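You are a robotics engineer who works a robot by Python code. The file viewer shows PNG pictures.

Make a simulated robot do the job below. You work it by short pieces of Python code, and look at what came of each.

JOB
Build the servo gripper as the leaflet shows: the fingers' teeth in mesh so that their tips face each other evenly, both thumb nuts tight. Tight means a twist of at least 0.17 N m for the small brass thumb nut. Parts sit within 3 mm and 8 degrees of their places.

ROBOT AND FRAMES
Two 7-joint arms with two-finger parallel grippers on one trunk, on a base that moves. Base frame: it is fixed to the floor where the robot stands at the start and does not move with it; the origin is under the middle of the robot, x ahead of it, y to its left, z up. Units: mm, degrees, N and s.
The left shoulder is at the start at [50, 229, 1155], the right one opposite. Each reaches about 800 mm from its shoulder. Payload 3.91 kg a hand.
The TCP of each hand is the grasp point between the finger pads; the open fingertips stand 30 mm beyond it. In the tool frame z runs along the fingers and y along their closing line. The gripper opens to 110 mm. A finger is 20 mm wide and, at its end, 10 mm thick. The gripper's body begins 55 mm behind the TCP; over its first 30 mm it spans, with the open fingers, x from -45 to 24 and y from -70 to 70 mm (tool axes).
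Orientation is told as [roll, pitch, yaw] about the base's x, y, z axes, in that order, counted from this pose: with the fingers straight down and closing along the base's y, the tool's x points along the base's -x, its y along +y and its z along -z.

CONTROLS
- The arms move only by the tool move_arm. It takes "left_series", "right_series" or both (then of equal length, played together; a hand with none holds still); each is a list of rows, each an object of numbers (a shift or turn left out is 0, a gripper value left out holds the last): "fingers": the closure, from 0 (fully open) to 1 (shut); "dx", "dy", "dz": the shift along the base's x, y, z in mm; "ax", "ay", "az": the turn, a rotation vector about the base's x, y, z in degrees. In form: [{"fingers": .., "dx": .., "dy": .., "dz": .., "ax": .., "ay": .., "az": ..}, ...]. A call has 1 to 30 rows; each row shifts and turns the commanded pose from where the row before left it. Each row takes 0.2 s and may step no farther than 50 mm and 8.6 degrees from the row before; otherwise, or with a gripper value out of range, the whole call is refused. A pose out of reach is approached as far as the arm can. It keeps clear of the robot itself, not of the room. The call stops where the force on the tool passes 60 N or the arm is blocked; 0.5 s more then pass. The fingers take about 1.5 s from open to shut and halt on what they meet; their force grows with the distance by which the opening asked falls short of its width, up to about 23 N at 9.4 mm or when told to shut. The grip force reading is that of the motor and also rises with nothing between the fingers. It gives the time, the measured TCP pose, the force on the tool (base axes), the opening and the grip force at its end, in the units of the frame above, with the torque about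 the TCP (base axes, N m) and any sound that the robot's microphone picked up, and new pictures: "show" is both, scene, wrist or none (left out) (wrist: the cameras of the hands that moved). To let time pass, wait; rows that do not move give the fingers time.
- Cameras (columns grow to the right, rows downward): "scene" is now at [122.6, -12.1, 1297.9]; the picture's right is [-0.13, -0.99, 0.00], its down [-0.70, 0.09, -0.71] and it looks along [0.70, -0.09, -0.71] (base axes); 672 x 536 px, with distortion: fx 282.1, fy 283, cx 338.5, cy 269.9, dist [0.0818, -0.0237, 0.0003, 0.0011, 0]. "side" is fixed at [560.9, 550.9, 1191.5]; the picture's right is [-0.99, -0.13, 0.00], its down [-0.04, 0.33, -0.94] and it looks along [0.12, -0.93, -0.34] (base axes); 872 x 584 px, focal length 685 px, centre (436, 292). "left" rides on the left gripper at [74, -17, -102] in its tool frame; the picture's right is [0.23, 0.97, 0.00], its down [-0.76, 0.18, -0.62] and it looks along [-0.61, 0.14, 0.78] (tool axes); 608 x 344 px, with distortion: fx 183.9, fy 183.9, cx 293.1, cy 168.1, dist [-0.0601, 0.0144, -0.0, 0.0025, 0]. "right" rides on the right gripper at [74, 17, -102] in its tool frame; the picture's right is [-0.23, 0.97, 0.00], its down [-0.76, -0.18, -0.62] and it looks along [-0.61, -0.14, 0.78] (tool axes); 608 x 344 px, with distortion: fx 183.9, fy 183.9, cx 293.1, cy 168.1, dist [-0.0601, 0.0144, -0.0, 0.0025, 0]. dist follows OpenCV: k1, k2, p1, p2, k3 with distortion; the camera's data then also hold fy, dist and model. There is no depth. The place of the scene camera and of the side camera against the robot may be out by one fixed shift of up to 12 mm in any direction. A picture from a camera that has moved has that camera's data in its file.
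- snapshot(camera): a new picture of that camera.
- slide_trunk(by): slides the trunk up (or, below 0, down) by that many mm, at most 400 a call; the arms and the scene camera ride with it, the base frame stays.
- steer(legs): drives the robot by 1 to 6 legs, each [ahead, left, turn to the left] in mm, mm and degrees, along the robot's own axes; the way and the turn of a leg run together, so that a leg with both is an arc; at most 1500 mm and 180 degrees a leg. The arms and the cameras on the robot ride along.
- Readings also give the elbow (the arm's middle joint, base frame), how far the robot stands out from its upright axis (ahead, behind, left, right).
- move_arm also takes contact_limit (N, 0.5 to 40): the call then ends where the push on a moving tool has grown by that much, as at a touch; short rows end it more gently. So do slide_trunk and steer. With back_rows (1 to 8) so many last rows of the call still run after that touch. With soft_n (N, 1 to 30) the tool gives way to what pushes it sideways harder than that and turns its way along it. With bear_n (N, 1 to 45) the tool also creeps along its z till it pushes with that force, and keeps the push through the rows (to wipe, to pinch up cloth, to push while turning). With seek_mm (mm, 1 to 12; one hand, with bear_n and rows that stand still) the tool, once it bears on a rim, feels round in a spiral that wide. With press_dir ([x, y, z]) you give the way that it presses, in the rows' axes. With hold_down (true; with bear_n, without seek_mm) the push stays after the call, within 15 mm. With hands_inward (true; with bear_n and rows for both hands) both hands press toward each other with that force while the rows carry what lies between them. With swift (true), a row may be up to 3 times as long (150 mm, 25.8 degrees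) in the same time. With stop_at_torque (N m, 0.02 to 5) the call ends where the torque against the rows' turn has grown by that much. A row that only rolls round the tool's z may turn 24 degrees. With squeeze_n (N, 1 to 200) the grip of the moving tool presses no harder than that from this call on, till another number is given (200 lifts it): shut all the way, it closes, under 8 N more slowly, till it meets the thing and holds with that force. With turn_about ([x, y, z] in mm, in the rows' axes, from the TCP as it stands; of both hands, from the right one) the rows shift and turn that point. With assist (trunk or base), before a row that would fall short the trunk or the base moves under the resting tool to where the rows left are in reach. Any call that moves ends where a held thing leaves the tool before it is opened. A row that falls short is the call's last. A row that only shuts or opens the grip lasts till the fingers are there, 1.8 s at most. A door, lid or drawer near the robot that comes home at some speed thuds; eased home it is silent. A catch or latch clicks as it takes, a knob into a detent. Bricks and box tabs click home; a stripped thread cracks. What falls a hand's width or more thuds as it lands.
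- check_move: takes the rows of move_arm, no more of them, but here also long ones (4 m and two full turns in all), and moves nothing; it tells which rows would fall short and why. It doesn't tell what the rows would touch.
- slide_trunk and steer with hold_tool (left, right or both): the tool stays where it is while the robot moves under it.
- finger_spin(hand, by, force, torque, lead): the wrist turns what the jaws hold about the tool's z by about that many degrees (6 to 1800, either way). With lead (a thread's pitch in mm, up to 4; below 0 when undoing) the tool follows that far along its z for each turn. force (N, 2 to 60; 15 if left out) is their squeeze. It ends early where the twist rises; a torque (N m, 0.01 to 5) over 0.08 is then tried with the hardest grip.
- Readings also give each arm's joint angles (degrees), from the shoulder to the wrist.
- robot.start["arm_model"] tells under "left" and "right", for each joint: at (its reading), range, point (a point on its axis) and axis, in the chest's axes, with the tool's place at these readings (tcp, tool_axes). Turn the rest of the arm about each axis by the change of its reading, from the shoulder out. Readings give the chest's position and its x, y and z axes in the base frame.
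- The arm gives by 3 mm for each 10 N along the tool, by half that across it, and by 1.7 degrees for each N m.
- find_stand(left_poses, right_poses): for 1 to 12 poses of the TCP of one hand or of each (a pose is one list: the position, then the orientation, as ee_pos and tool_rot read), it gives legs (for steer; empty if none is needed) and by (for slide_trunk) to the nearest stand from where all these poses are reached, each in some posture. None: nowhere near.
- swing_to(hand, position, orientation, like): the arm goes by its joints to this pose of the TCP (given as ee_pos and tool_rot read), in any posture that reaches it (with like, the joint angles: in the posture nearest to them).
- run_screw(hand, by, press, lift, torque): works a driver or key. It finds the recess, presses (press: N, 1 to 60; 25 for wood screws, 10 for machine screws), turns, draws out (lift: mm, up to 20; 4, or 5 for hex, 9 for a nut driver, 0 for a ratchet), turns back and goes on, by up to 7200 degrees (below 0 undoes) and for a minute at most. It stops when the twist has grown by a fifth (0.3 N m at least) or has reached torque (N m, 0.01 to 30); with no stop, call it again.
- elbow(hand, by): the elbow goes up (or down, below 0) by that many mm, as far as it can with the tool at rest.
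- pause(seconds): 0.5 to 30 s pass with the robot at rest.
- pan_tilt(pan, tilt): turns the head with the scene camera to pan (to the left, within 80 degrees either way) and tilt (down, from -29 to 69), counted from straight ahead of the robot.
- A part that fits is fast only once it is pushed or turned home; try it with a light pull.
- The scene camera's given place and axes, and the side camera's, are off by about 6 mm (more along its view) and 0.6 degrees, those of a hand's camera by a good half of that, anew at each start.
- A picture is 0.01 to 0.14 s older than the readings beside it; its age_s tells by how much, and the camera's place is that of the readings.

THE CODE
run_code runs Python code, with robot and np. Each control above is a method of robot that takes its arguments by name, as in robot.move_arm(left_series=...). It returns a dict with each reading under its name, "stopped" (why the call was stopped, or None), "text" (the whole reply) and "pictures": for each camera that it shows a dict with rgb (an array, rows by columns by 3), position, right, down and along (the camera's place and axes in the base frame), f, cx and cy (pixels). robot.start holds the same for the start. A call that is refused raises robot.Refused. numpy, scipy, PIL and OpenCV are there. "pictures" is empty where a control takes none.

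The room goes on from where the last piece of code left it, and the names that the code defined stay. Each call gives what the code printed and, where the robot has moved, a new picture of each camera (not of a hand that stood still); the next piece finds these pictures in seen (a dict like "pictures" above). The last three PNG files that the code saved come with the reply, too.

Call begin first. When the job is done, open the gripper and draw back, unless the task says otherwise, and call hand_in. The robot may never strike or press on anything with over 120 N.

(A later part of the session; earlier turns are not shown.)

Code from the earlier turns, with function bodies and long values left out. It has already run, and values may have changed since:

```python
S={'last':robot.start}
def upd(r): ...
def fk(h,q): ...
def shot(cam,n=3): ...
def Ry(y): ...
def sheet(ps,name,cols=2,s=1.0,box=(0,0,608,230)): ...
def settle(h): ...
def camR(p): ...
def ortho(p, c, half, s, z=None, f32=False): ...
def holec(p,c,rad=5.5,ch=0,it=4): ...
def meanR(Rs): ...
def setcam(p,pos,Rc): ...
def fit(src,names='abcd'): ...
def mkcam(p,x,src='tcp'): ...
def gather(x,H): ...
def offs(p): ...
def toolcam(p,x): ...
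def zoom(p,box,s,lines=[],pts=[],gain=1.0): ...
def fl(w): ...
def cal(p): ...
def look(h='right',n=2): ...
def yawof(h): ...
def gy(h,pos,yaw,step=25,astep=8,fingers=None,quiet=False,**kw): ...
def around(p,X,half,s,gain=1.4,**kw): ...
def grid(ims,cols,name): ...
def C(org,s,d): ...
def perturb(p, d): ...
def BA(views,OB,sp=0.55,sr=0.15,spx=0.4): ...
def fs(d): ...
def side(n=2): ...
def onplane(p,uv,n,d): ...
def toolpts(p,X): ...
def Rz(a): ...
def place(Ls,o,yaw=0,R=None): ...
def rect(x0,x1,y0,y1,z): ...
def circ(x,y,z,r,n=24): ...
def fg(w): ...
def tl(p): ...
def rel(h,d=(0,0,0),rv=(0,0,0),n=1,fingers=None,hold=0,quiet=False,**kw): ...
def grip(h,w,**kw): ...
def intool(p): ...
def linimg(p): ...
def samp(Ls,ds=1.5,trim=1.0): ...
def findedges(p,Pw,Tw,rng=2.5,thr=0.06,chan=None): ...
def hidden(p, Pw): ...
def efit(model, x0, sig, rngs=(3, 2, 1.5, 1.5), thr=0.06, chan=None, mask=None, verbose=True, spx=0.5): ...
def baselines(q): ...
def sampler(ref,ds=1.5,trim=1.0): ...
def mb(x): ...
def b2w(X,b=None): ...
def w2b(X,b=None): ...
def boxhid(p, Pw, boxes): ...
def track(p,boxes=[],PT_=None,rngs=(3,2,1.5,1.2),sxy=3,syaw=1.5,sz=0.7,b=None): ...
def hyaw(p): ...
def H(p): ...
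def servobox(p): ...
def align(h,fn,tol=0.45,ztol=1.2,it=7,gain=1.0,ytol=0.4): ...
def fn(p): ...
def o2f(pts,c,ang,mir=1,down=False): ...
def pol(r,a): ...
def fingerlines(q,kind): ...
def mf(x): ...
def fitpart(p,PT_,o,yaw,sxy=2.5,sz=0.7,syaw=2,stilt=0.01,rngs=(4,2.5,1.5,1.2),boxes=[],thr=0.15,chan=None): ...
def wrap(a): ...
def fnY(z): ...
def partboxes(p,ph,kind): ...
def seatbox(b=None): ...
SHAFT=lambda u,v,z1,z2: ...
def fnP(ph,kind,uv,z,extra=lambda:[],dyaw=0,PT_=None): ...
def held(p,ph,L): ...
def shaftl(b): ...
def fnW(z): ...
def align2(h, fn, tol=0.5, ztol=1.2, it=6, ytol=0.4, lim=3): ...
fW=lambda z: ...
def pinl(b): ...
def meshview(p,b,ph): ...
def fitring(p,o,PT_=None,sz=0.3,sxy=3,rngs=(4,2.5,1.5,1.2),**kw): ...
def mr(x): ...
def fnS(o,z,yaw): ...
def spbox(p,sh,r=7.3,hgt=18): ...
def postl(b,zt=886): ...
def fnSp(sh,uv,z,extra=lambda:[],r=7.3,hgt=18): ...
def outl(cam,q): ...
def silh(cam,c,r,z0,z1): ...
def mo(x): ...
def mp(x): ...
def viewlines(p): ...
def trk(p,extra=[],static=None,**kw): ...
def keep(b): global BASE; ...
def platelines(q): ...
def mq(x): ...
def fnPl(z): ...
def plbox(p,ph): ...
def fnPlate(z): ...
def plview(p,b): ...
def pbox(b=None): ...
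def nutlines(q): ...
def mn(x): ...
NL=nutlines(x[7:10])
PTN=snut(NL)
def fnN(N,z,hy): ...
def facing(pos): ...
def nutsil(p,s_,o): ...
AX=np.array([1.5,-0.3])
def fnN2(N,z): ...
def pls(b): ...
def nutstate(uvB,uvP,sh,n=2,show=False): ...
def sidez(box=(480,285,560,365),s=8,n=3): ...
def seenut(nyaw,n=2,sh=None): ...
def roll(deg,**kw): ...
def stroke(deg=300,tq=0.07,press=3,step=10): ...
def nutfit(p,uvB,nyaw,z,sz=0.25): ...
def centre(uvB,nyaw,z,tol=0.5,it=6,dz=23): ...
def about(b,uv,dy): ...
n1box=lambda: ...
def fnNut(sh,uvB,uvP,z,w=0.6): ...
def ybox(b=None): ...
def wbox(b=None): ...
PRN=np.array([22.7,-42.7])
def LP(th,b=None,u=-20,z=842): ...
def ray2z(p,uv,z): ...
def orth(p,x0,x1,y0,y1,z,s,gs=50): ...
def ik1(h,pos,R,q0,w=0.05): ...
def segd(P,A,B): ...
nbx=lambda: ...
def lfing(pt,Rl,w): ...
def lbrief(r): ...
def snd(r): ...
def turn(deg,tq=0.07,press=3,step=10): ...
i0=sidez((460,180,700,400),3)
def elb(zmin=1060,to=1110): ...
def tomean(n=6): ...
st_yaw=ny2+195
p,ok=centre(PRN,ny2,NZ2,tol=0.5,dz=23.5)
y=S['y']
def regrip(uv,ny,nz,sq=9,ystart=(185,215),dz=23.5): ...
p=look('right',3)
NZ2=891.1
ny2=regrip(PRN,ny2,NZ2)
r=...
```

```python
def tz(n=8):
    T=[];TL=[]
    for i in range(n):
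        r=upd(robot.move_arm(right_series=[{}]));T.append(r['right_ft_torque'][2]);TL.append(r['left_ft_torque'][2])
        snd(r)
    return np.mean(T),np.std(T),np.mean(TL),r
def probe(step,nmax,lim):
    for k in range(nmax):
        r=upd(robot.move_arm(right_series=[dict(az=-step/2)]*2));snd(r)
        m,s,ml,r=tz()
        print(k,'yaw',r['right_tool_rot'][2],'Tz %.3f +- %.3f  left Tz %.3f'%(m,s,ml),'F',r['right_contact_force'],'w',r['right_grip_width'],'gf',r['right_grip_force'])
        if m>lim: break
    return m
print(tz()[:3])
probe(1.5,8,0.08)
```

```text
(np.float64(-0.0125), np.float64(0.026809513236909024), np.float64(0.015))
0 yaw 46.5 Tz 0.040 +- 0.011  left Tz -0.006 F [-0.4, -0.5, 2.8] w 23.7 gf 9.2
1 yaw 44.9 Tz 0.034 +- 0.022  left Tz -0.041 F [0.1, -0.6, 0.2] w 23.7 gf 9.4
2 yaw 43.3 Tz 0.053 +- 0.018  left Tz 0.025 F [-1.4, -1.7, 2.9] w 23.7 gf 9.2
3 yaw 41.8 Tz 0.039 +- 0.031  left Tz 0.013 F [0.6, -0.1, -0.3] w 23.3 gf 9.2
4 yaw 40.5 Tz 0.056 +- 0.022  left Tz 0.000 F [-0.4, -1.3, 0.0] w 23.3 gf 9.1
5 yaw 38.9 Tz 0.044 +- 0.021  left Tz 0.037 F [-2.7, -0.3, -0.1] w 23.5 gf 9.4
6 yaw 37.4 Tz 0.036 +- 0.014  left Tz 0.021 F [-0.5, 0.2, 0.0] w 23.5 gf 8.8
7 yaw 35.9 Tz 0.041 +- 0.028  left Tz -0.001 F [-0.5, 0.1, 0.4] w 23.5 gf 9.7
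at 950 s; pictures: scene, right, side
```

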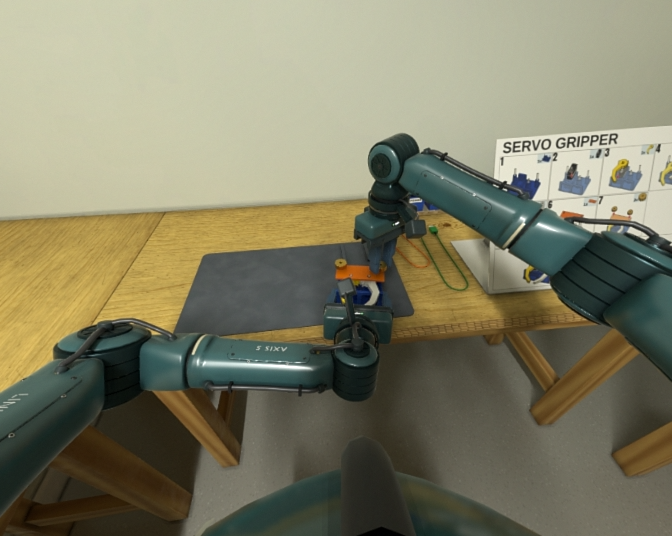

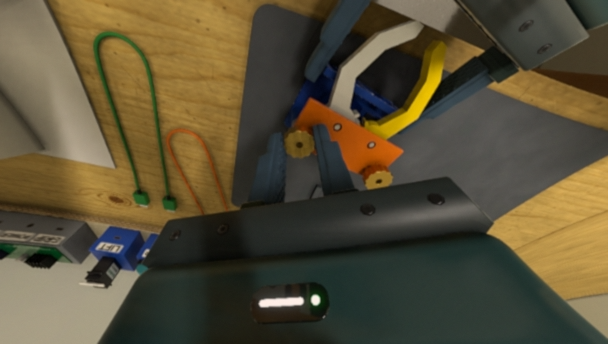

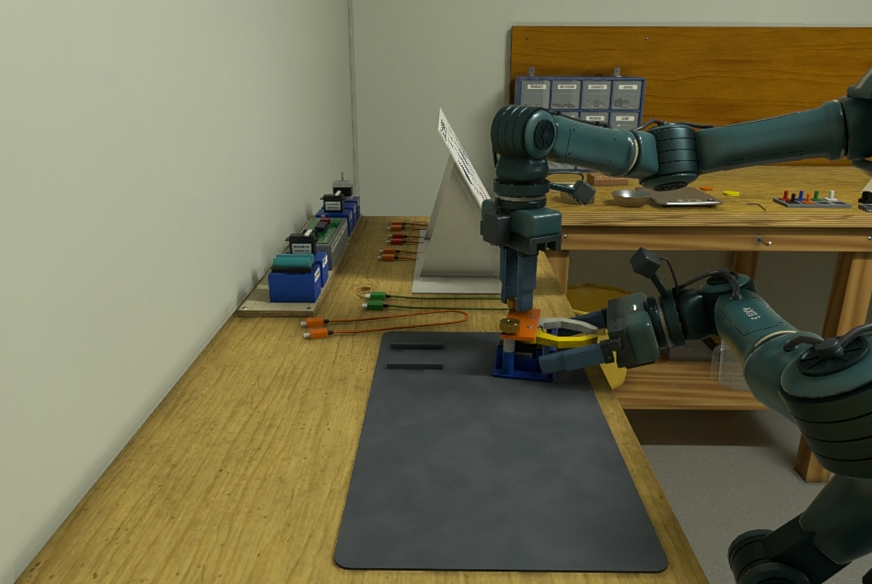

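```python
def nutyaw(n=3,guess=None):
    p=look('right',n);X=p['tcp']+H(p)@np.r_[AX,-23.5]
    best=None
    y=fitpart(p,PTN,X,hyaw(p)-105 if guess is None else guess,sz=0.7,syaw=8,sxy=2)
    rel_=(y['yaw']-hyaw(p)+105+15)%30-15
    print('   hand yaw %.1f nut yaw %.1f slip %.1f'%(hyaw(p),y['yaw'],rel_),'ih',(H(p).T@(y['o']-p['tcp'])).round(1));return p,y
p,y=nutyaw()
def probe(step,nmax,lim,n=6,every=3):
    for k in range(nmax):
        r=upd(robot.move_arm(right_series=[dict(az=-step/2)]*2));snd(r)
        m,s,ml,r=tz(n)
        print(k,'yaw',r['right_tool_rot'][2],'Tz %.3f +- %.3f  left Tz %.3f'%(m,s,ml),'F',r['right_contact_force'],'w',r['right_grip_width'],'gf',r['right_grip_force'])
        if m>lim: break
        if k%every==every-1: nutyaw(2)
    return m
probe(5,9,0.09)
p,y=nutyaw()
grid([sidez(),around(p,y['o'],32,10,lines=place(NL,y['o'],y['yaw']))],2,'/tmp/a.png')
```

```text
edges 47 median px 0.14
   hand yaw 35.9 nut yaw -60.5 slip 8.6 ih [  0.9  -0.3 -23.5]
0 yaw 30.8 Tz 0.050 +- 0.008  left Tz -0.032 F [0.4, 2.4, 1.6] w 23.5 gf 9.2
1 yaw 25.7 Tz 0.042 +- 0.016  left Tz -0.082 F [-0.8, 1.0, 0.0] w 23.5 gf 9.1
2 yaw 20.7 Tz 0.035 +- 0.023  left Tz -0.083 F [0.6, -0.2, 0.3] w 23.7 gf 9.7
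edges 46 median px 0.13
   hand yaw 20.6 nut yaw -75.8 slip 8.5 ih [  0.6  -0.2 -23.5]
3 yaw 15.9 Tz 0.045 +- 0.019  left Tz -0.075 F [-0.8, 0.4, 0.1] w 23.9 gf 10.1
4 yaw 11.0 Tz 0.022 +- 0.018  left Tz -0.075 F [-1.3, 2.6, -0.5] w 23.4 gf 9.6
5 yaw 5.5 Tz -0.003 +- 0.019  left Tz -0.112 F [1.6, 0.9, 0.2] w 23.5 gf 9.3
edges 48 median px 0.14
   hand yaw 5.5 nut yaw -100.7 slip -1.2 ih [  1.1  -0.3 -23.5]
6 yaw 1.0 Tz 0.038 +- 0.021  left Tz -0.088 F [0.0, 0.2, 0.0] w 23.7 gf 9.3
7 yaw -4.4 Tz 0.055 +- 0.013  left Tz -0.095 F [-0.1, -0.3, -0.5] w 23.7 gf 9.1
8 yaw -9.4 Tz 0.043 +- 0.009  left Tz -0.087 F [-0.4, 0.2, 0.1] w 23.5 gf 9.1
edges 45 median px 0.18
   hand yaw -9.4 nut yaw -106.5 slip 7.9 ih [  1.2  -0.3 -23.5]
edges 45 median px 0.16
   hand yaw -9.4 nut yaw -106.6 slip 7.8 ih [  1.2  -0.3 -23.5]
at 976 s; pictures: scene, right, side, a.png
```

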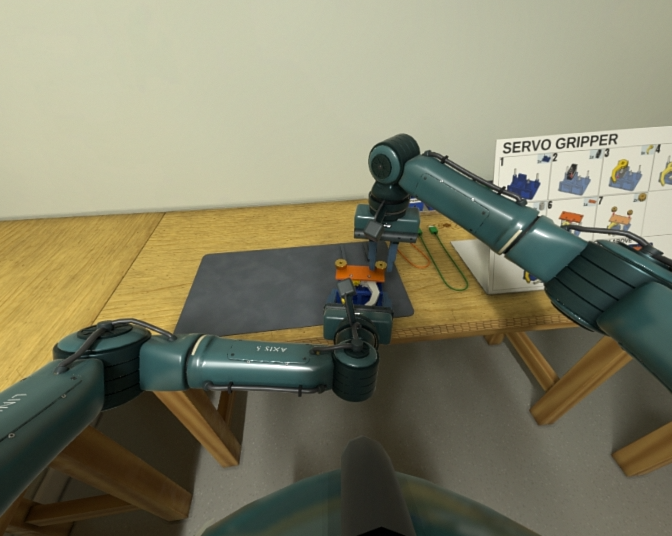

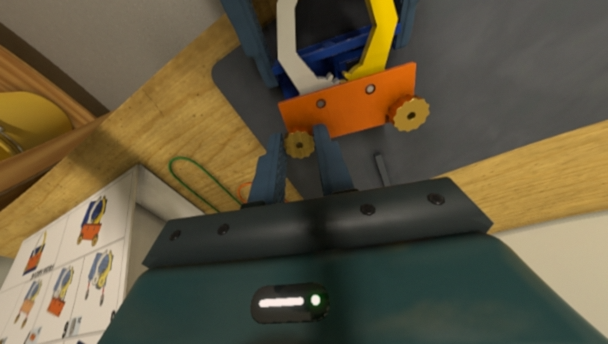

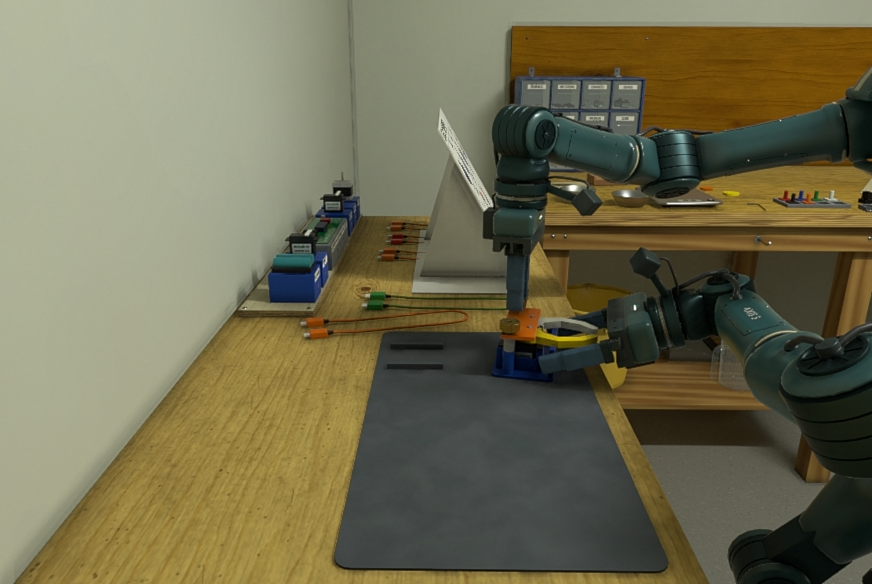

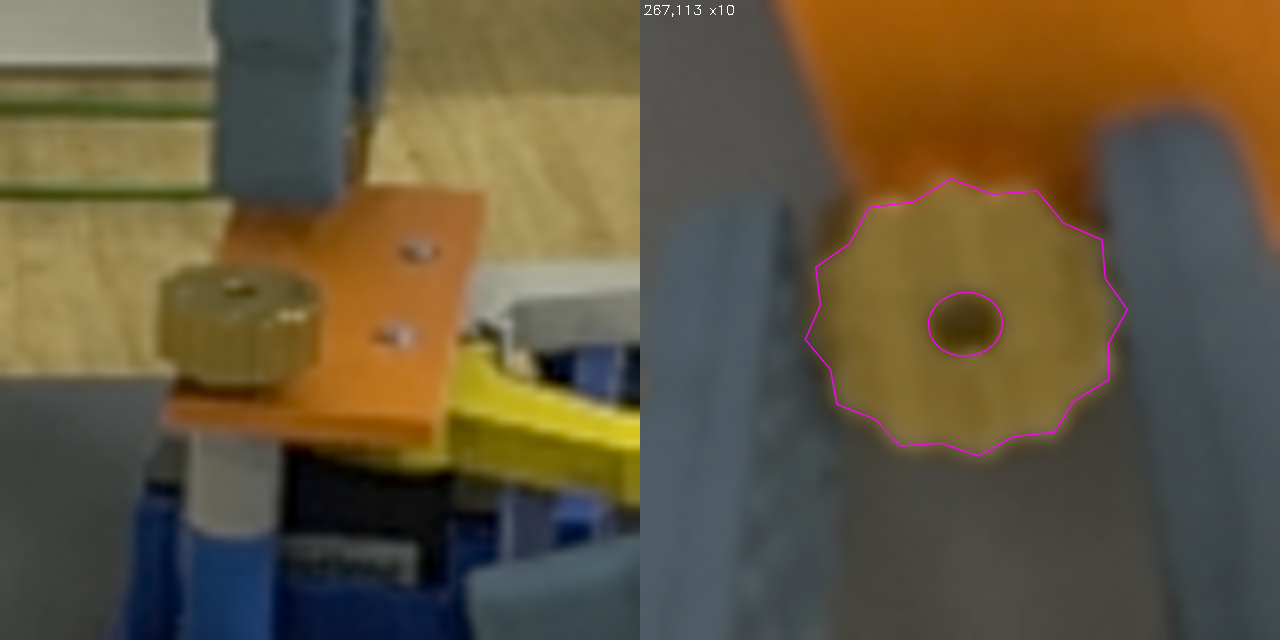

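```python
r=grip('right',0,squeeze_n=200);lbrief(r)
print(tz(5)[:3]);nutyaw(2)
r=turn(78,tq=0.10,press=0,step=2.6)
print(tz(4)[:3])
p,y=nutyaw()
grid([sidez(),around(p,y['o'],32,10,lines=place(NL,y['o'],y['yaw']))],2,'/tmp/a.png')
```

```text
right pos [554.4, -278.2, 914.2] rot [0.2, 0.2, -9.4] F [0.3, 1.4, 0.1] T [0.02, -0.01, 0.03] w 23.0 gf 21.9
   left [490.4, -230.2, 856.0] F [-0.5, -0.1, 0.5] T [-0.1, 0.01, -0.05] w 91.5
(np.float64(0.031999999999999994), np.float64(0.024), np.float64(-0.05))
edges 45 median px 0.15
   hand yaw -9.4 nut yaw -107.1 slip 7.3 ih [  1.2  -0.3 -23.5]
right pos [554.4, -278.3, 914.1] rot [0.1, 0.1, -16.7] F [-0.2, -0.6, -0.3] T [0.04, 0.0, -0.04] w 23.0 gf 22.0
STOPPED: stopped in row 4 (right hand): the torque grew by the amount asked; the commanded pose is now the measured one
   left [490.4, -230.2, 856.0] F [-0.5, -1.2, 0.9] T [0.03, 0.0, 0.0] w 91.5
(np.float64(-0.05), np.float64(0.009999999999999998), np.float64(0.022500000000000003))
edges 46 median px 0.17
   hand yaw -16.7 nut yaw -115.0 slip 6.7 ih [  1.2  -0.3 -23.5]
at 982 s; pictures: scene, right, side, a.png
```

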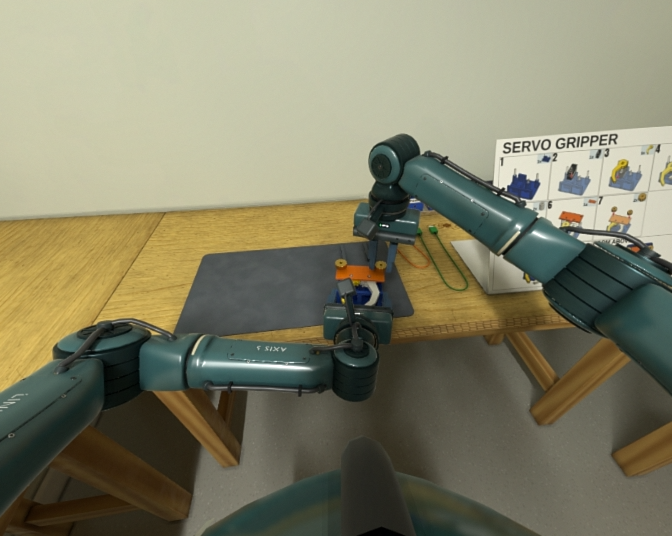

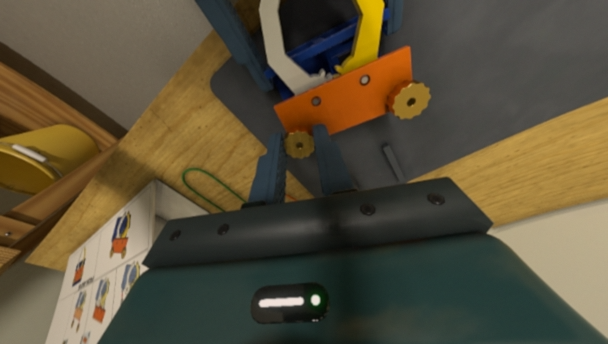

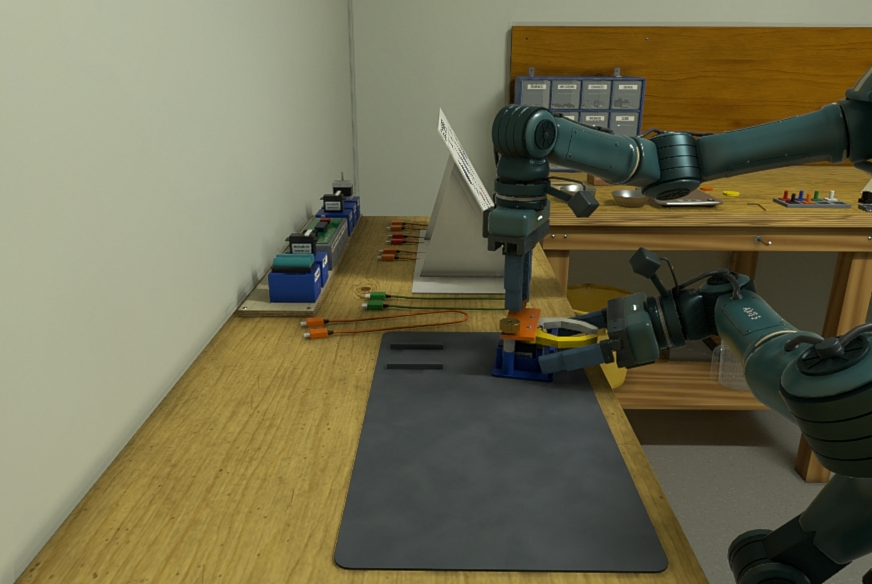

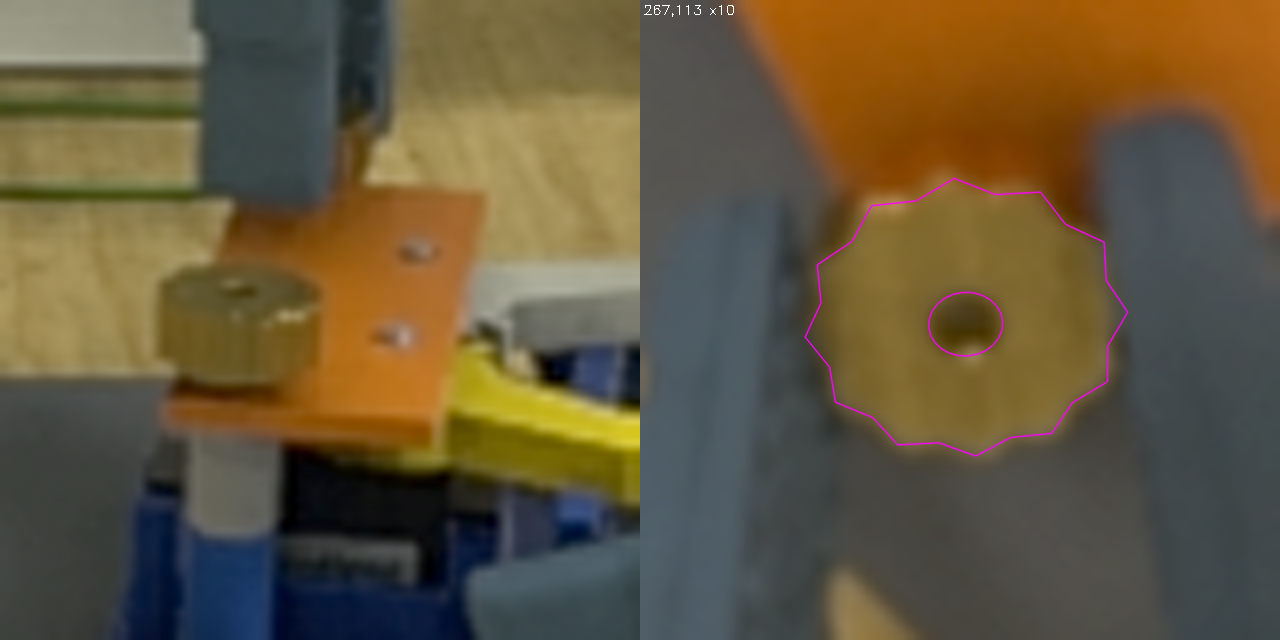

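```python
def tighten(step=1.5,nmax=14,lim=0.24,n=5):
    log=[]
    for k in range(nmax):
        r=upd(robot.move_arm(right_series=[dict(az=-step)]));snd(r);t0=r['right_ft_torque'][2]
        T=[t0];TL=[r['left_ft_torque'][2]]
        for i in range(n-1):
            r=upd(robot.move_arm(right_series=[{}]));snd(r);T.append(r['right_ft_torque'][2]);TL.append(r['left_ft_torque'][2])
        m=np.mean(T)
        print(k,'yaw',r['right_tool_rot'][2],'Tz',T,'mean %.3f left %.3f'%(m,np.mean(TL)),'F',r['right_contact_force'],'w',r['right_grip_width'])
        log.append((r['right_tool_rot'][2],m))
        if m>lim: break
        if k%3==2: nutyaw(2)
    return log
log=tighten()
p,y=nutyaw()
```

```text
0 yaw -17.8 Tz [0.07, 0.03, 0.1, 0.09, 0.06] mean 0.070 left -0.020 F [0.4, -0.6, -0.3] w 23.0
1 yaw -19.1 Tz [0.1, 0.05, 0.04, 0.04, 0.02] mean 0.050 left -0.106 F [0.4, -1.6, 2.7] w 23.0
2 yaw -21.1 Tz [0.13, 0.05, 0.06, 0.06, 0.05] mean 0.070 left -0.080 F [0.8, -0.5, 3.8] w 23.0
edges 47 median px 0.15
   hand yaw -21.1 nut yaw -118.3 slip 7.7 ih [  1.2  -0.3 -23.5]
3 yaw -22.5 Tz [0.11, 0.09, 0.05, 0.02, 0.07] mean 0.068 left -0.102 F [0.7, -1.5, 3.4] w 23.0
4 yaw -24.0 Tz [0.12, 0.1, 0.06, 0.05, 0.07] mean 0.080 left -0.082 F [0.1, -1.1, 2.5] w 23.0
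5 yaw -25.3 Tz [0.12, 0.06, 0.03, 0.03, 0.04] mean 0.056 left -0.082 F [0.4, -0.9, 4.0] w 23.0
edges 46 median px 0.16
   hand yaw -25.3 nut yaw -122.2 slip 8.2 ih [  1.3  -0.4 -23.5]
6 yaw -26.9 Tz [0.13, 0.07, 0.07, 0.06, 0.05] mean 0.076 left -0.076 F [-0.6, -1.9, 2.6] w 23.0
7 yaw -28.4 Tz [0.1, 0.09, 0.1, 0.04, 0.02] mean 0.070 left -0.060 F [0.7, -1.7, 3.3] w 23.0
8 yaw -29.7 Tz [0.07, 0.09, 0.06, 0.08, 0.04] mean 0.068 left -0.054 F [1.4, -1.4, 2.6] w 23.0
edges 45 median px 0.21
   hand yaw -29.7 nut yaw -124.7 slip 10.0 ih [  1.5  -0.3 -23.5]
9 yaw -31.5 Tz [0.08, 0.11, 0.05, 0.08, 0.06] mean 0.076 left -0.050 F [0.4, -0.9, 0.1] w 23.0
10 yaw -32.9 Tz [0.09, 0.08, 0.06, 0.02, 0.07] mean 0.064 left -0.030 F [0.5, 0.9, 1.1] w 23.0
11 yaw -34.2 Tz [0.07, 0.04, 0.02, -0.01, 0.0] mean 0.024 left -0.024 F [0.3, 3.2, 2.0] w 22.9
edges 42 median px 0.16
   hand yaw -34.3 nut yaw -148.6 slip -9.4 ih [  1.6  -0.4 -23.4]
12 yaw -35.9 Tz [0.08, 0.06, 0.03, 0.06, 0.04] mean 0.054 left -0.100 F [-0.2, 1.9, 3.2] w 23.1
13 yaw -37.5 Tz [0.07, 0.12, 0.06, 0.05, 0.08] mean 0.076 left -0.110 F [0.4, 0.9, 2.3] w 23.1
edges 43 median px 0.17
   hand yaw -37.5 nut yaw -152.1 slip -9.6 ih [  1.4  -0.4 -23.4]
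at 1007 s; pictures: scene, right, side
```

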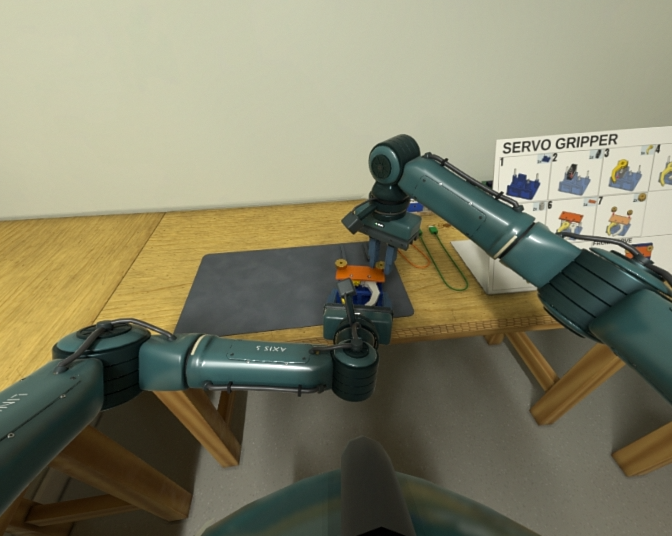

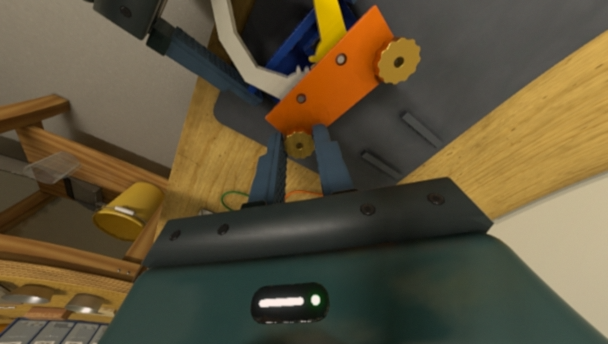

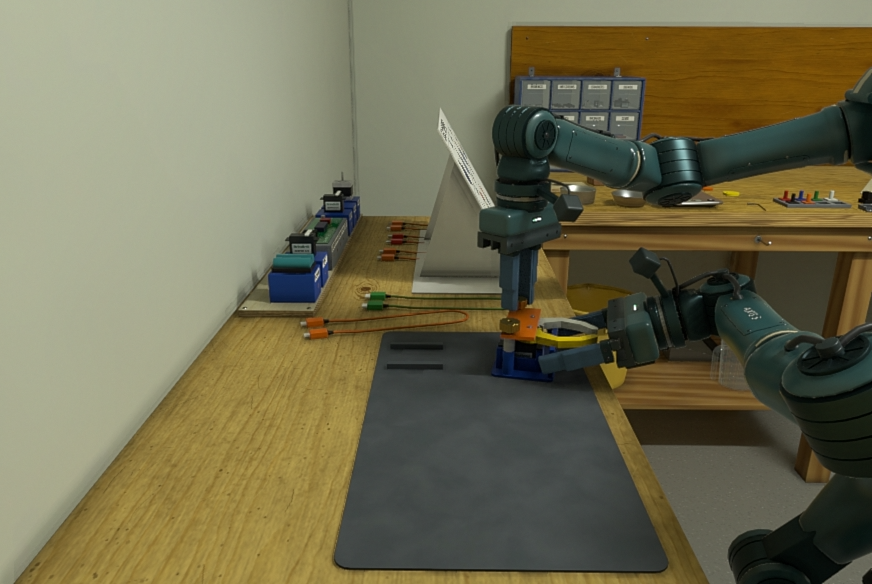

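```python
for k in range(4):
    r=turn(12,tq=0.2,press=0,step=2)
    p,y=nutyaw(2)
    if r['stopped']: break
grid([sidez(),around(p,y['o'],32,10,lines=place(NL,y['o'],y['yaw']))],2,'/tmp/a.png')
```

```text
right pos [555.6, -277.8, 914.1] rot [-0.2, 0.1, -49.1] F [-2.0, -0.3, 0.4] T [0.01, 0.01, 0.11] w 23.1 gf 23.0
   left [490.7, -230.0, 856.1] F [1.1, 0.3, 0.0] T [0.04, 0.04, -0.03] w 91.5
edges 40 median px 0.18
   hand yaw -49.3 nut yaw -158.7 slip -4.4 ih [  1.6  -0.4 -23.4]
right pos [555.7, -278.1, 914.0] rot [-0.1, 0.2, -61.0] F [-1.1, -0.1, 0.2] T [-0.02, 0.01, 0.17] w 23.2 gf 22.6
   left [490.7, -230.1, 855.9] F [1.2, 0.2, -0.4] T [0.07, 0.01, -0.03] w 91.5
edges 41 median px 0.21
   hand yaw -61.1 nut yaw -171.2 slip -5.1 ih [  1.5  -0.4 -23.5]
right pos [555.1, -278.0, 914.0] rot [0.0, 0.1, -73.2] F [0.5, -0.1, 0.4] T [0.03, -0.02, 0.18] w 23.2 gf 22.3
   left [490.4, -230.0, 855.9] F [0.8, 0.7, 0.5] T [0.08, 0.0, -0.15] w 91.5
edges 44 median px 0.2
   hand yaw -73.2 nut yaw -183.6 slip -5.4 ih [  1.9  -0.4 -23.5]
right pos [555.2, -278.1, 913.9] rot [0.0, 0.0, -85.2] F [0.1, -0.4, -0.2] T [-0.01, -0.02, 0.18] w 23.2 gf 22.3
   left [490.4, -230.1, 855.9] F [-0.3, 1.4, -0.2] T [0.13, -0.03, -0.13] w 91.5
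edges 42 median px 0.24
   hand yaw -85.4 nut yaw -194.4 slip -4.0 ih [  1.9  -0.3 -23.5]
at 1017 s; pictures: scene, right, side, a.png
```

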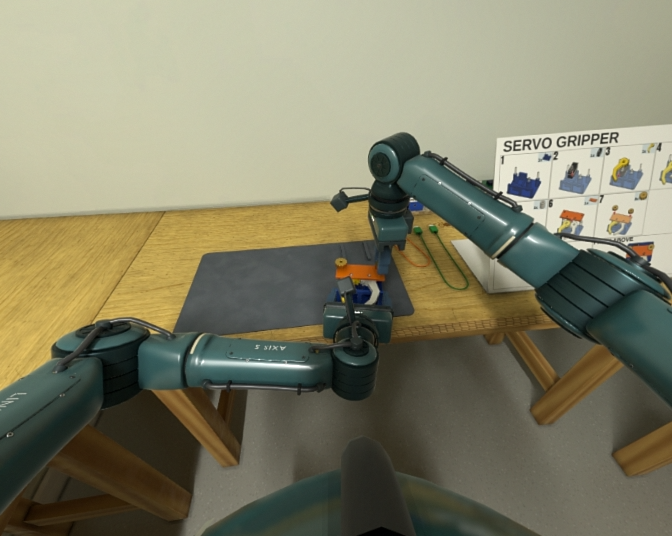

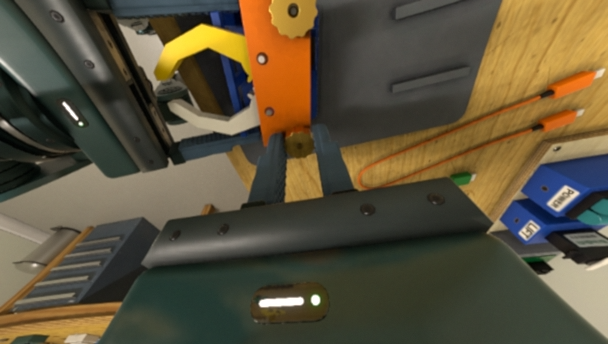

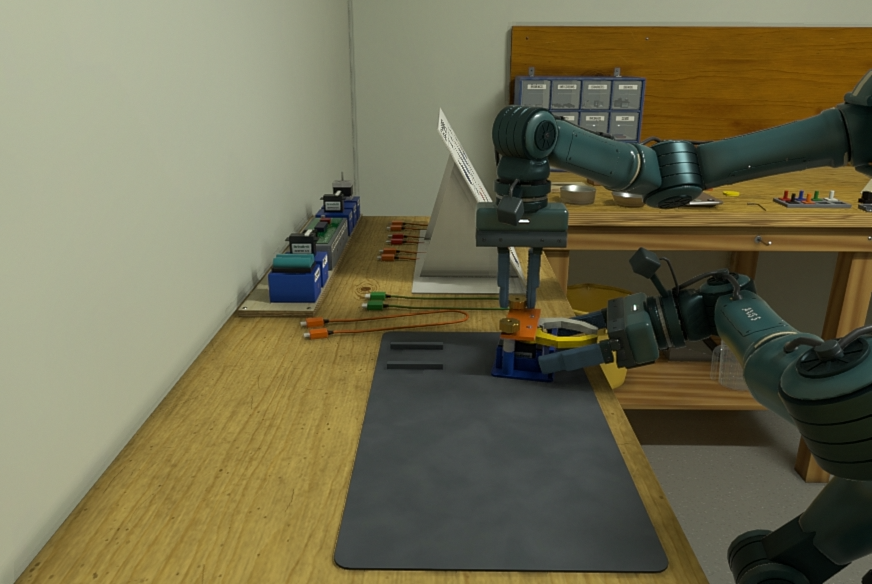

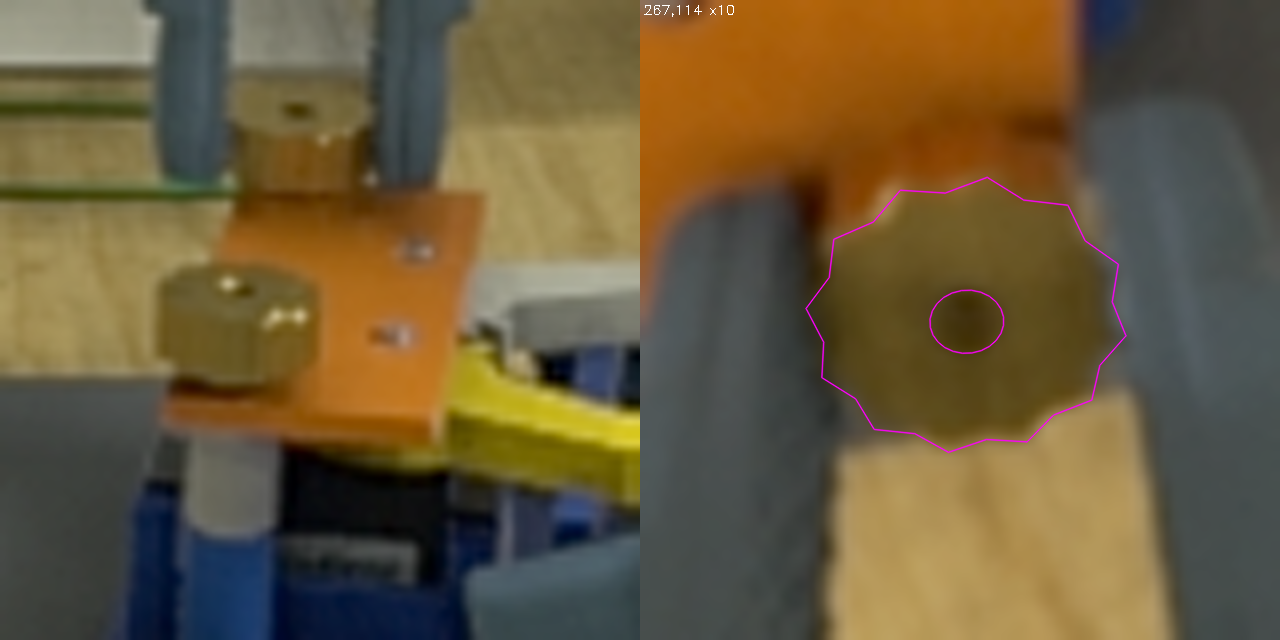

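```python
print(tz(4)[:3])
p,y=nutyaw(3);a0=y['yaw']
grip('right',34)
p,y=nutyaw(3,guess=a0)
upd(robot.pause(seconds=5))
p,y=nutyaw(3,guess=a0)
ny2=y['yaw'];NZ2=890.4
ny2=regrip(PRN,ny2,NZ2,sq=200,ystart=(45,75))
p,y=nutyaw(3);print(tz(4)[:3])
```

```text
(np.float64(0.07250000000000001), np.float64(0.010897247358851682), np.float64(-0.10500000000000001))
edges 43 median px 0.24
   hand yaw -85.4 nut yaw -194.3 slip -3.9 ih [  1.9  -0.4 -23.5]
right pos [555.3, -278.1, 913.9] rot [0.0, -0.1, -85.4] F [-0.1, -0.4, 0.2] T [-0.03, -0.01, 0.01] w 34.2 gf 0.0
edges 39 median px 0.14
   hand yaw -85.4 nut yaw -195.2 slip -4.8 ih [  1.8  -0.3 -23.4]
edges 39 median px 0.11
   hand yaw -85.4 nut yaw -196.2 slip -5.8 ih [  1.7  -0.3 -23.4]
right pos [555.3, -278.1, 913.9] rot [0.0, -0.1, -85.4] F [0.9, 0.7, 0.0] T [-0.02, -0.02, -0.05] w 34.2 gf 0.0
edges 268 median px 0.21
edges 40 median px 0.11
0 need [-0.16 -0.32 -1.43  0.  ] tcp [ 555.1 -279.   935.2]
edges 266 median px 0.18
edges 41 median px 0.14
1 need [-0.29  0.6   0.19  0.  ] tcp [ 555.4 -279.7  933. ]
edges 264 median px 0.19
edges 45 median px 0.12
0 need [ 0.8  -0.31  0.23  0.  ] tcp [ 554.6 -278.7  913.5]
edges 274 median px 0.21
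edges 44 median px 0.19
1 need [-0.71  1.38 -0.04  0.  ] tcp [ 556.2 -280.8  913.8]
edges 268 median px 0.2
edges 45 median px 0.18
2 need [ 0.24 -0.51  0.04  0.  ] tcp [ 554.6 -278.6  913.3]
edges 277 median px 0.23
edges 44 median px 0.15
3 need [ 0.32 -0.38  0.72  0.  ] tcp [ 554.3 -278.5  913.5]
>> True [  1.34  -0.77 -22.78] [ 24.44 -41.65 890.43] -195.7 {'o': array([ 535.88998852, -233.70711086,    0.22488232]), 'yaw': np.float64(-6.4786519960911075)} 58.78036397249812
right pos [554.3, -277.9, 913.7] rot [0.1, 0.3, 58.8] F [-0.1, 0.6, -0.4] T [0.03, -0.05, -0.01] w 23.3 gf 8.0
right pos [554.3, -277.9, 913.7] rot [0.1, 0.3, 58.8] F [0.0, -0.5, 0.1] T [-0.01, -0.01, -0.01] w 23.0 gf 22.2
   left [490.3, -230.2, 855.9] F [-0.4, 0.2, -0.5] T [0.06, -0.01, -0.03] w 91.5
edges 44 median px 0.13
   hand yaw 58.8 nut yaw -45.9 slip 0.4 ih [  1.8  -0.5 -23.4]
(np.float64(-0.0175), np.float64(0.017853571071357127), np.float64(-0.027500000000000004))
at 1042 s; pictures: scene, right, side
```

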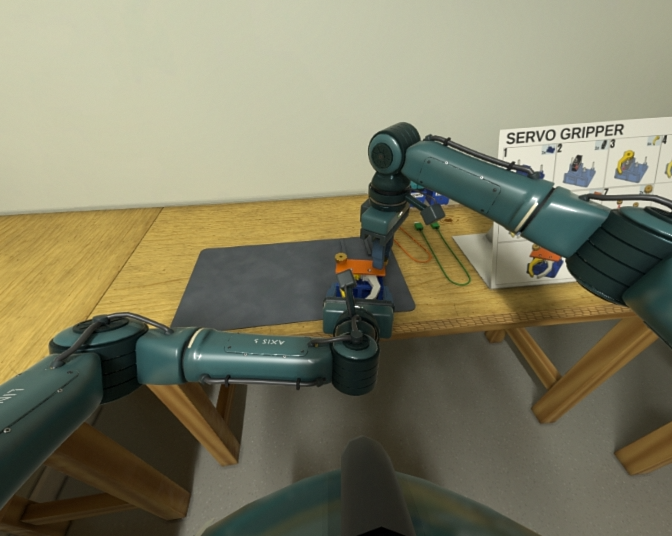

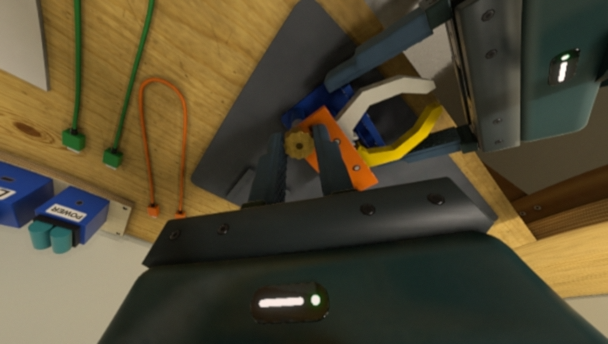

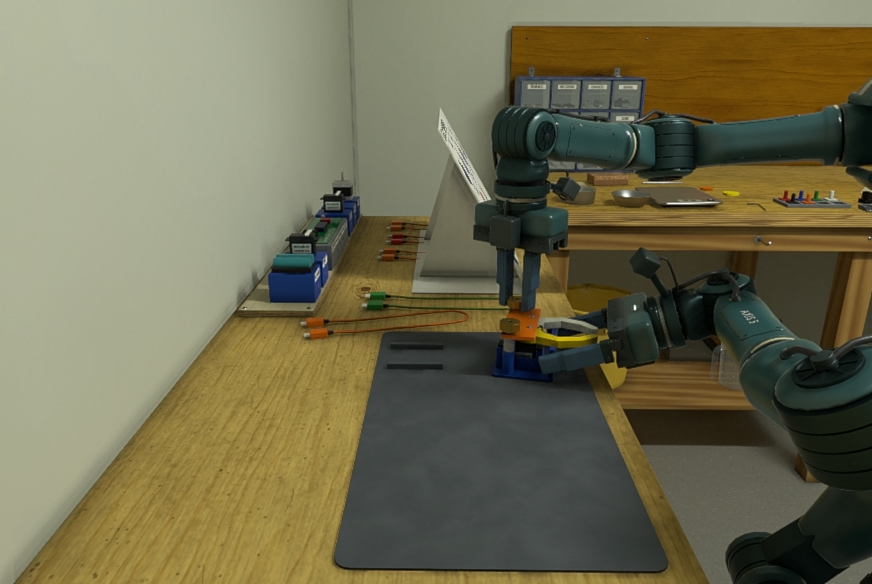

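```python
def chunks(n,lim=0.26,deg=12,step=2,tq=0.33,maxslip=7):
    out=[];p,y=nutyaw(2);ny=y['yaw']
    for k in range(n):
        if yawof('right')-deg<-100: print('end of wrist range');break
        r=upd(robot.move_arm(right_series=[dict(az=-step)]*int(deg/step),stop_at_torque=tq));snd(r)
        t=[r['right_ft_torque'][2]];F=r['right_contact_force'];tl=r['left_ft_torque'][2];st=r['stopped']
        for i in range(2):
            r=upd(robot.move_arm(right_series=[{}]));snd(r);t.append(r['right_ft_torque'][2])
        p=look('right',2);y=fitpart(p,PTN,p['tcp']+H(p)@np.r_[AX,-23.5],hyaw(p)-105,sz=0.7,syaw=8,sxy=2)
        sl=(y['yaw']-hyaw(p)+105+15)%30-15
        print(k,'yaw %.1f'%hyaw(p),'Tz',t,'left',tl,'F',F,'slip %.1f'%sl,'w',r['right_grip_width'],st or '')
        out.append((hyaw(p),t[0],sl))
        if st or sl>maxslip or (len(out)>1 and np.mean([o[1] for o in out[-2:]])>=lim): break
    return out
o=chunks(9)
```

```text
edges 44 median px 0.12
   hand yaw 58.8 nut yaw -45.6 slip 0.7 ih [  1.8  -0.5 -23.4]
edges 45 median px 0.2
0 yaw 46.8 Tz [0.17, 0.07, 0.07] left -0.15 F [0.0, -0.1, -0.6] slip 7.5 w 23.2
at 1045 s; pictures: scene, right, side
```

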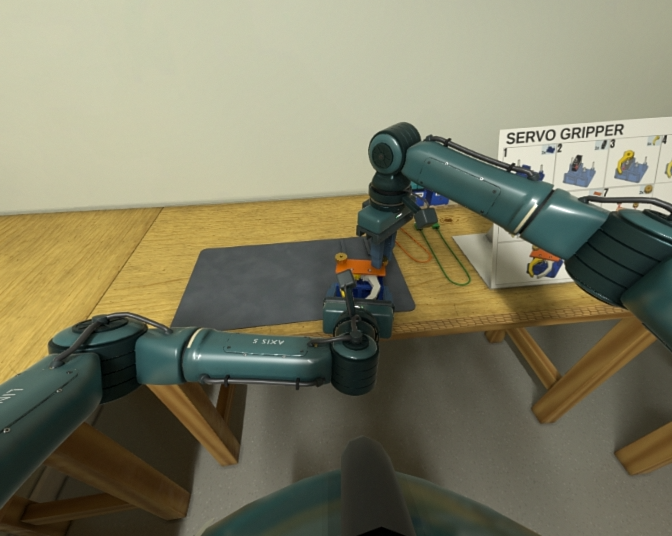

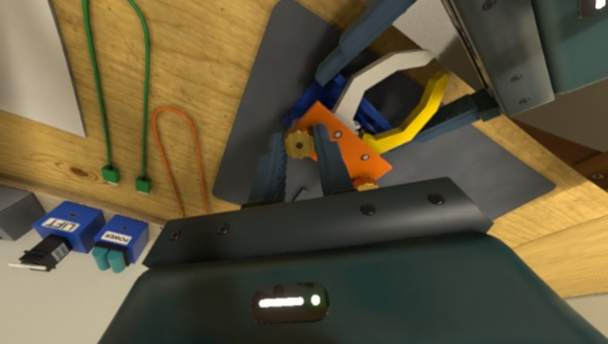

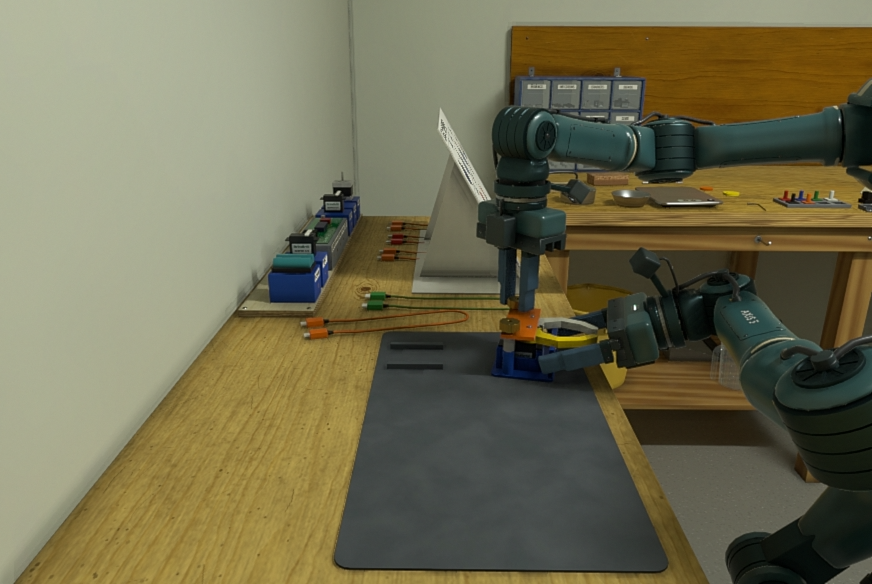

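```python
o=chunks(6,maxslip=99)
grid([sidez()],1,'/tmp/a.png')
```

```text
edges 44 median px 0.16
   hand yaw 46.8 nut yaw -50.4 slip 7.8 ih [  1.3  -0.4 -23.4]
edges 46 median px 0.19
0 yaw 35.1 Tz [0.2, 0.06, 0.06] left -0.25 F [0.0, -0.1, 0.1] slip 8.6 w 23.2 
edges 46 median px 0.17
1 yaw 22.9 Tz [0.17, 0.1, 0.11] left -0.19 F [-2.1, 1.7, 0.8] slip 9.9 w 23.4 
edges 47 median px 0.15
2 yaw 10.8 Tz [0.06, 0.07, 0.04] left -0.19 F [0.3, 0.4, 0.3] slip -5.9 w 23.4 
edges 46 median px 0.15
3 yaw -1.1 Tz [0.18, 0.19, 0.12] left -0.15 F [0.3, -0.2, -0.4] slip 3.6 w 23.3 
edges 46 median px 0.18
4 yaw -12.8 Tz [0.09, 0.05, 0.06] left -0.11 F [1.2, -2.0, 0.3] slip 8.7 w 23.3 
edges 45 median px 0.15
5 yaw -25.0 Tz [0.16, 0.15, 0.09] left -0.14 F [1.1, -3.3, 1.1] slip -4.8 w 23.5
at 1063 s; pictures: scene, right, side, a.png
```

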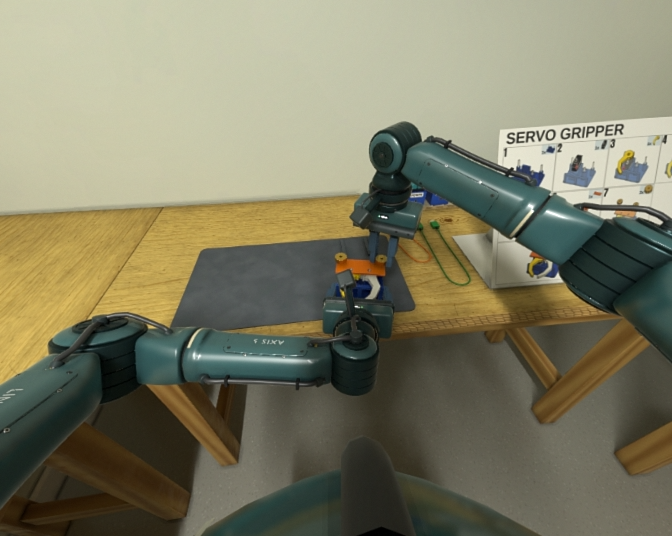

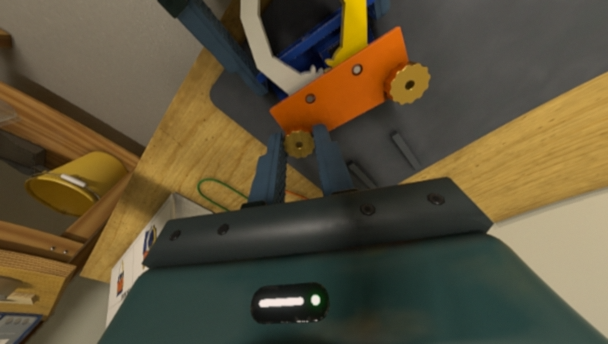

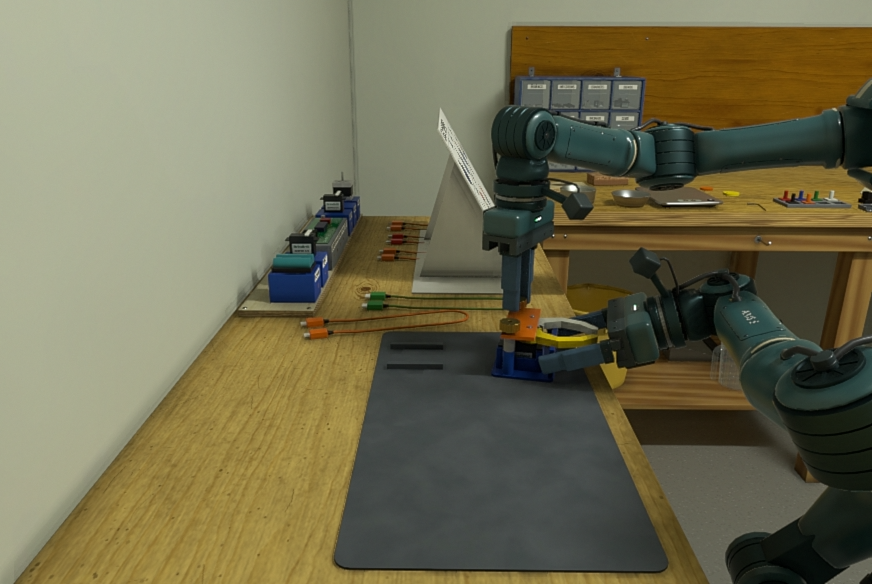

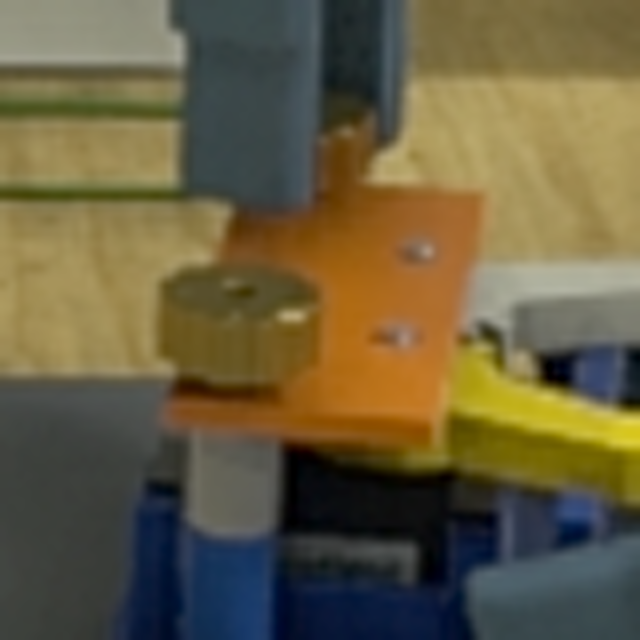

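```python
def ribyaw(p,X):
    # rib phase by a search over the whole period
    best=[]
    for g in np.arange(0,30,5.):
        import io,contextlib
        with contextlib.redirect_stdout(io.StringIO()):
            y=fitpart(p,PTN,X,g,sz=0.5,syaw=30,sxy=2,rngs=(3,2,1.5,1.2,1.2,1.2))
        best.append(y)
    a=np.array([y['yaw'] for y in best]);m=np.angle(np.mean(np.exp(1j*np.radians(a*12))))/12
    d=(a-np.degrees(m)+15)%30-15;m=np.degrees(m)+np.median(d)
    return m%30,np.std(d),best[int(np.argmin(np.abs(d-np.median(d))))]
def rib(n=3,dz=23.5):
    p=look('right',n);a,s,y=ribyaw(p,p['tcp']+H(p)@np.r_[AX,-dz])
    print('   hand %.1f rib phase %.1f (+-%.1f) slip %.1f'%(hyaw(p),a,s,(a-hyaw(p)+105+15)%30-15),'ih',(H(p).T@(y['o']-p['tcp'])).round(1));return a
grip('right',33)
a0=rib()
r=upd(robot.finger_spin(hand='right',by=90,force=60,torque=0.24,lead=0.8))
print(r['stopped']);print(r['text'])
a1=rib()
```

```text
right pos [556.2, -277.8, 912.7] rot [0.0, 0.3, -25.0] F [-0.6, -0.4, -0.2] T [0.0, -0.03, 0.0] w 33.2 gf 0.0
   hand -25.0 rib phase 16.1 (+-0.1) slip -3.9 ih [  1.2  -1.4 -23.4]
None
clock: 1078.6
left_ee_pos: [489.9, -231.4, 855.1]
left_tool_rot: [0.1, 69.9, 174.0]
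left_contact_force: [-0.4, -0.6, 0.1]
left_mean force: [0.13, -0.36, -0.14]
left_ft_torque: [0.11, -0.01, -0.04]
left_grip_width: 91.5
left_grip_force: 22.4
left_joint angles: [59.5, 15.1, -93.9, 106.0, -11.7, -85.9, -88.5]
left_elbow: [310.4, 88.1, 943.2]
right_ee_pos: [554.4, -279.3, 913.7]
right_tool_rot: [-0.1, 0.3, -55.1]
right_contact_force: [-0.2, 0.5, 0.2]
right_mean force: [0.23, -0.32, -0.03]
right_ft_torque: [0.01, -0.02, -0.01]
right_grip_width: 37.1
right_grip_force: 0.0
right_joint angles: [71.4, 10.6, -55.8, 67.5, 60.2, -109.1, 101.2]
right_elbow: [345.8, -472.0, 1012.3]
trunk travel left (down, up): [-322.0, 181.0]
robot x, y, heading: [0.0, -199.6, 0.0]
stands out: [616.0, 295.0, 341.0, 344.0]
chest position: [0.2, -203.0, 1101.4]
chest axes: [[1.0, -0.0019, -0.0001], [0.0019, 1.0, 0.0], [0.0001, 0.0, 1.0]]
head pan, tilt: [-0.1, 42.0]
fingers rolled: 90.0
strokes: 2
   hand -55.1 rib phase 6.9 (+-1.2) slip -13.0 ih [  2.1  -0.6 -23.4]
at 1079 s; pictures: scene, right, side
```

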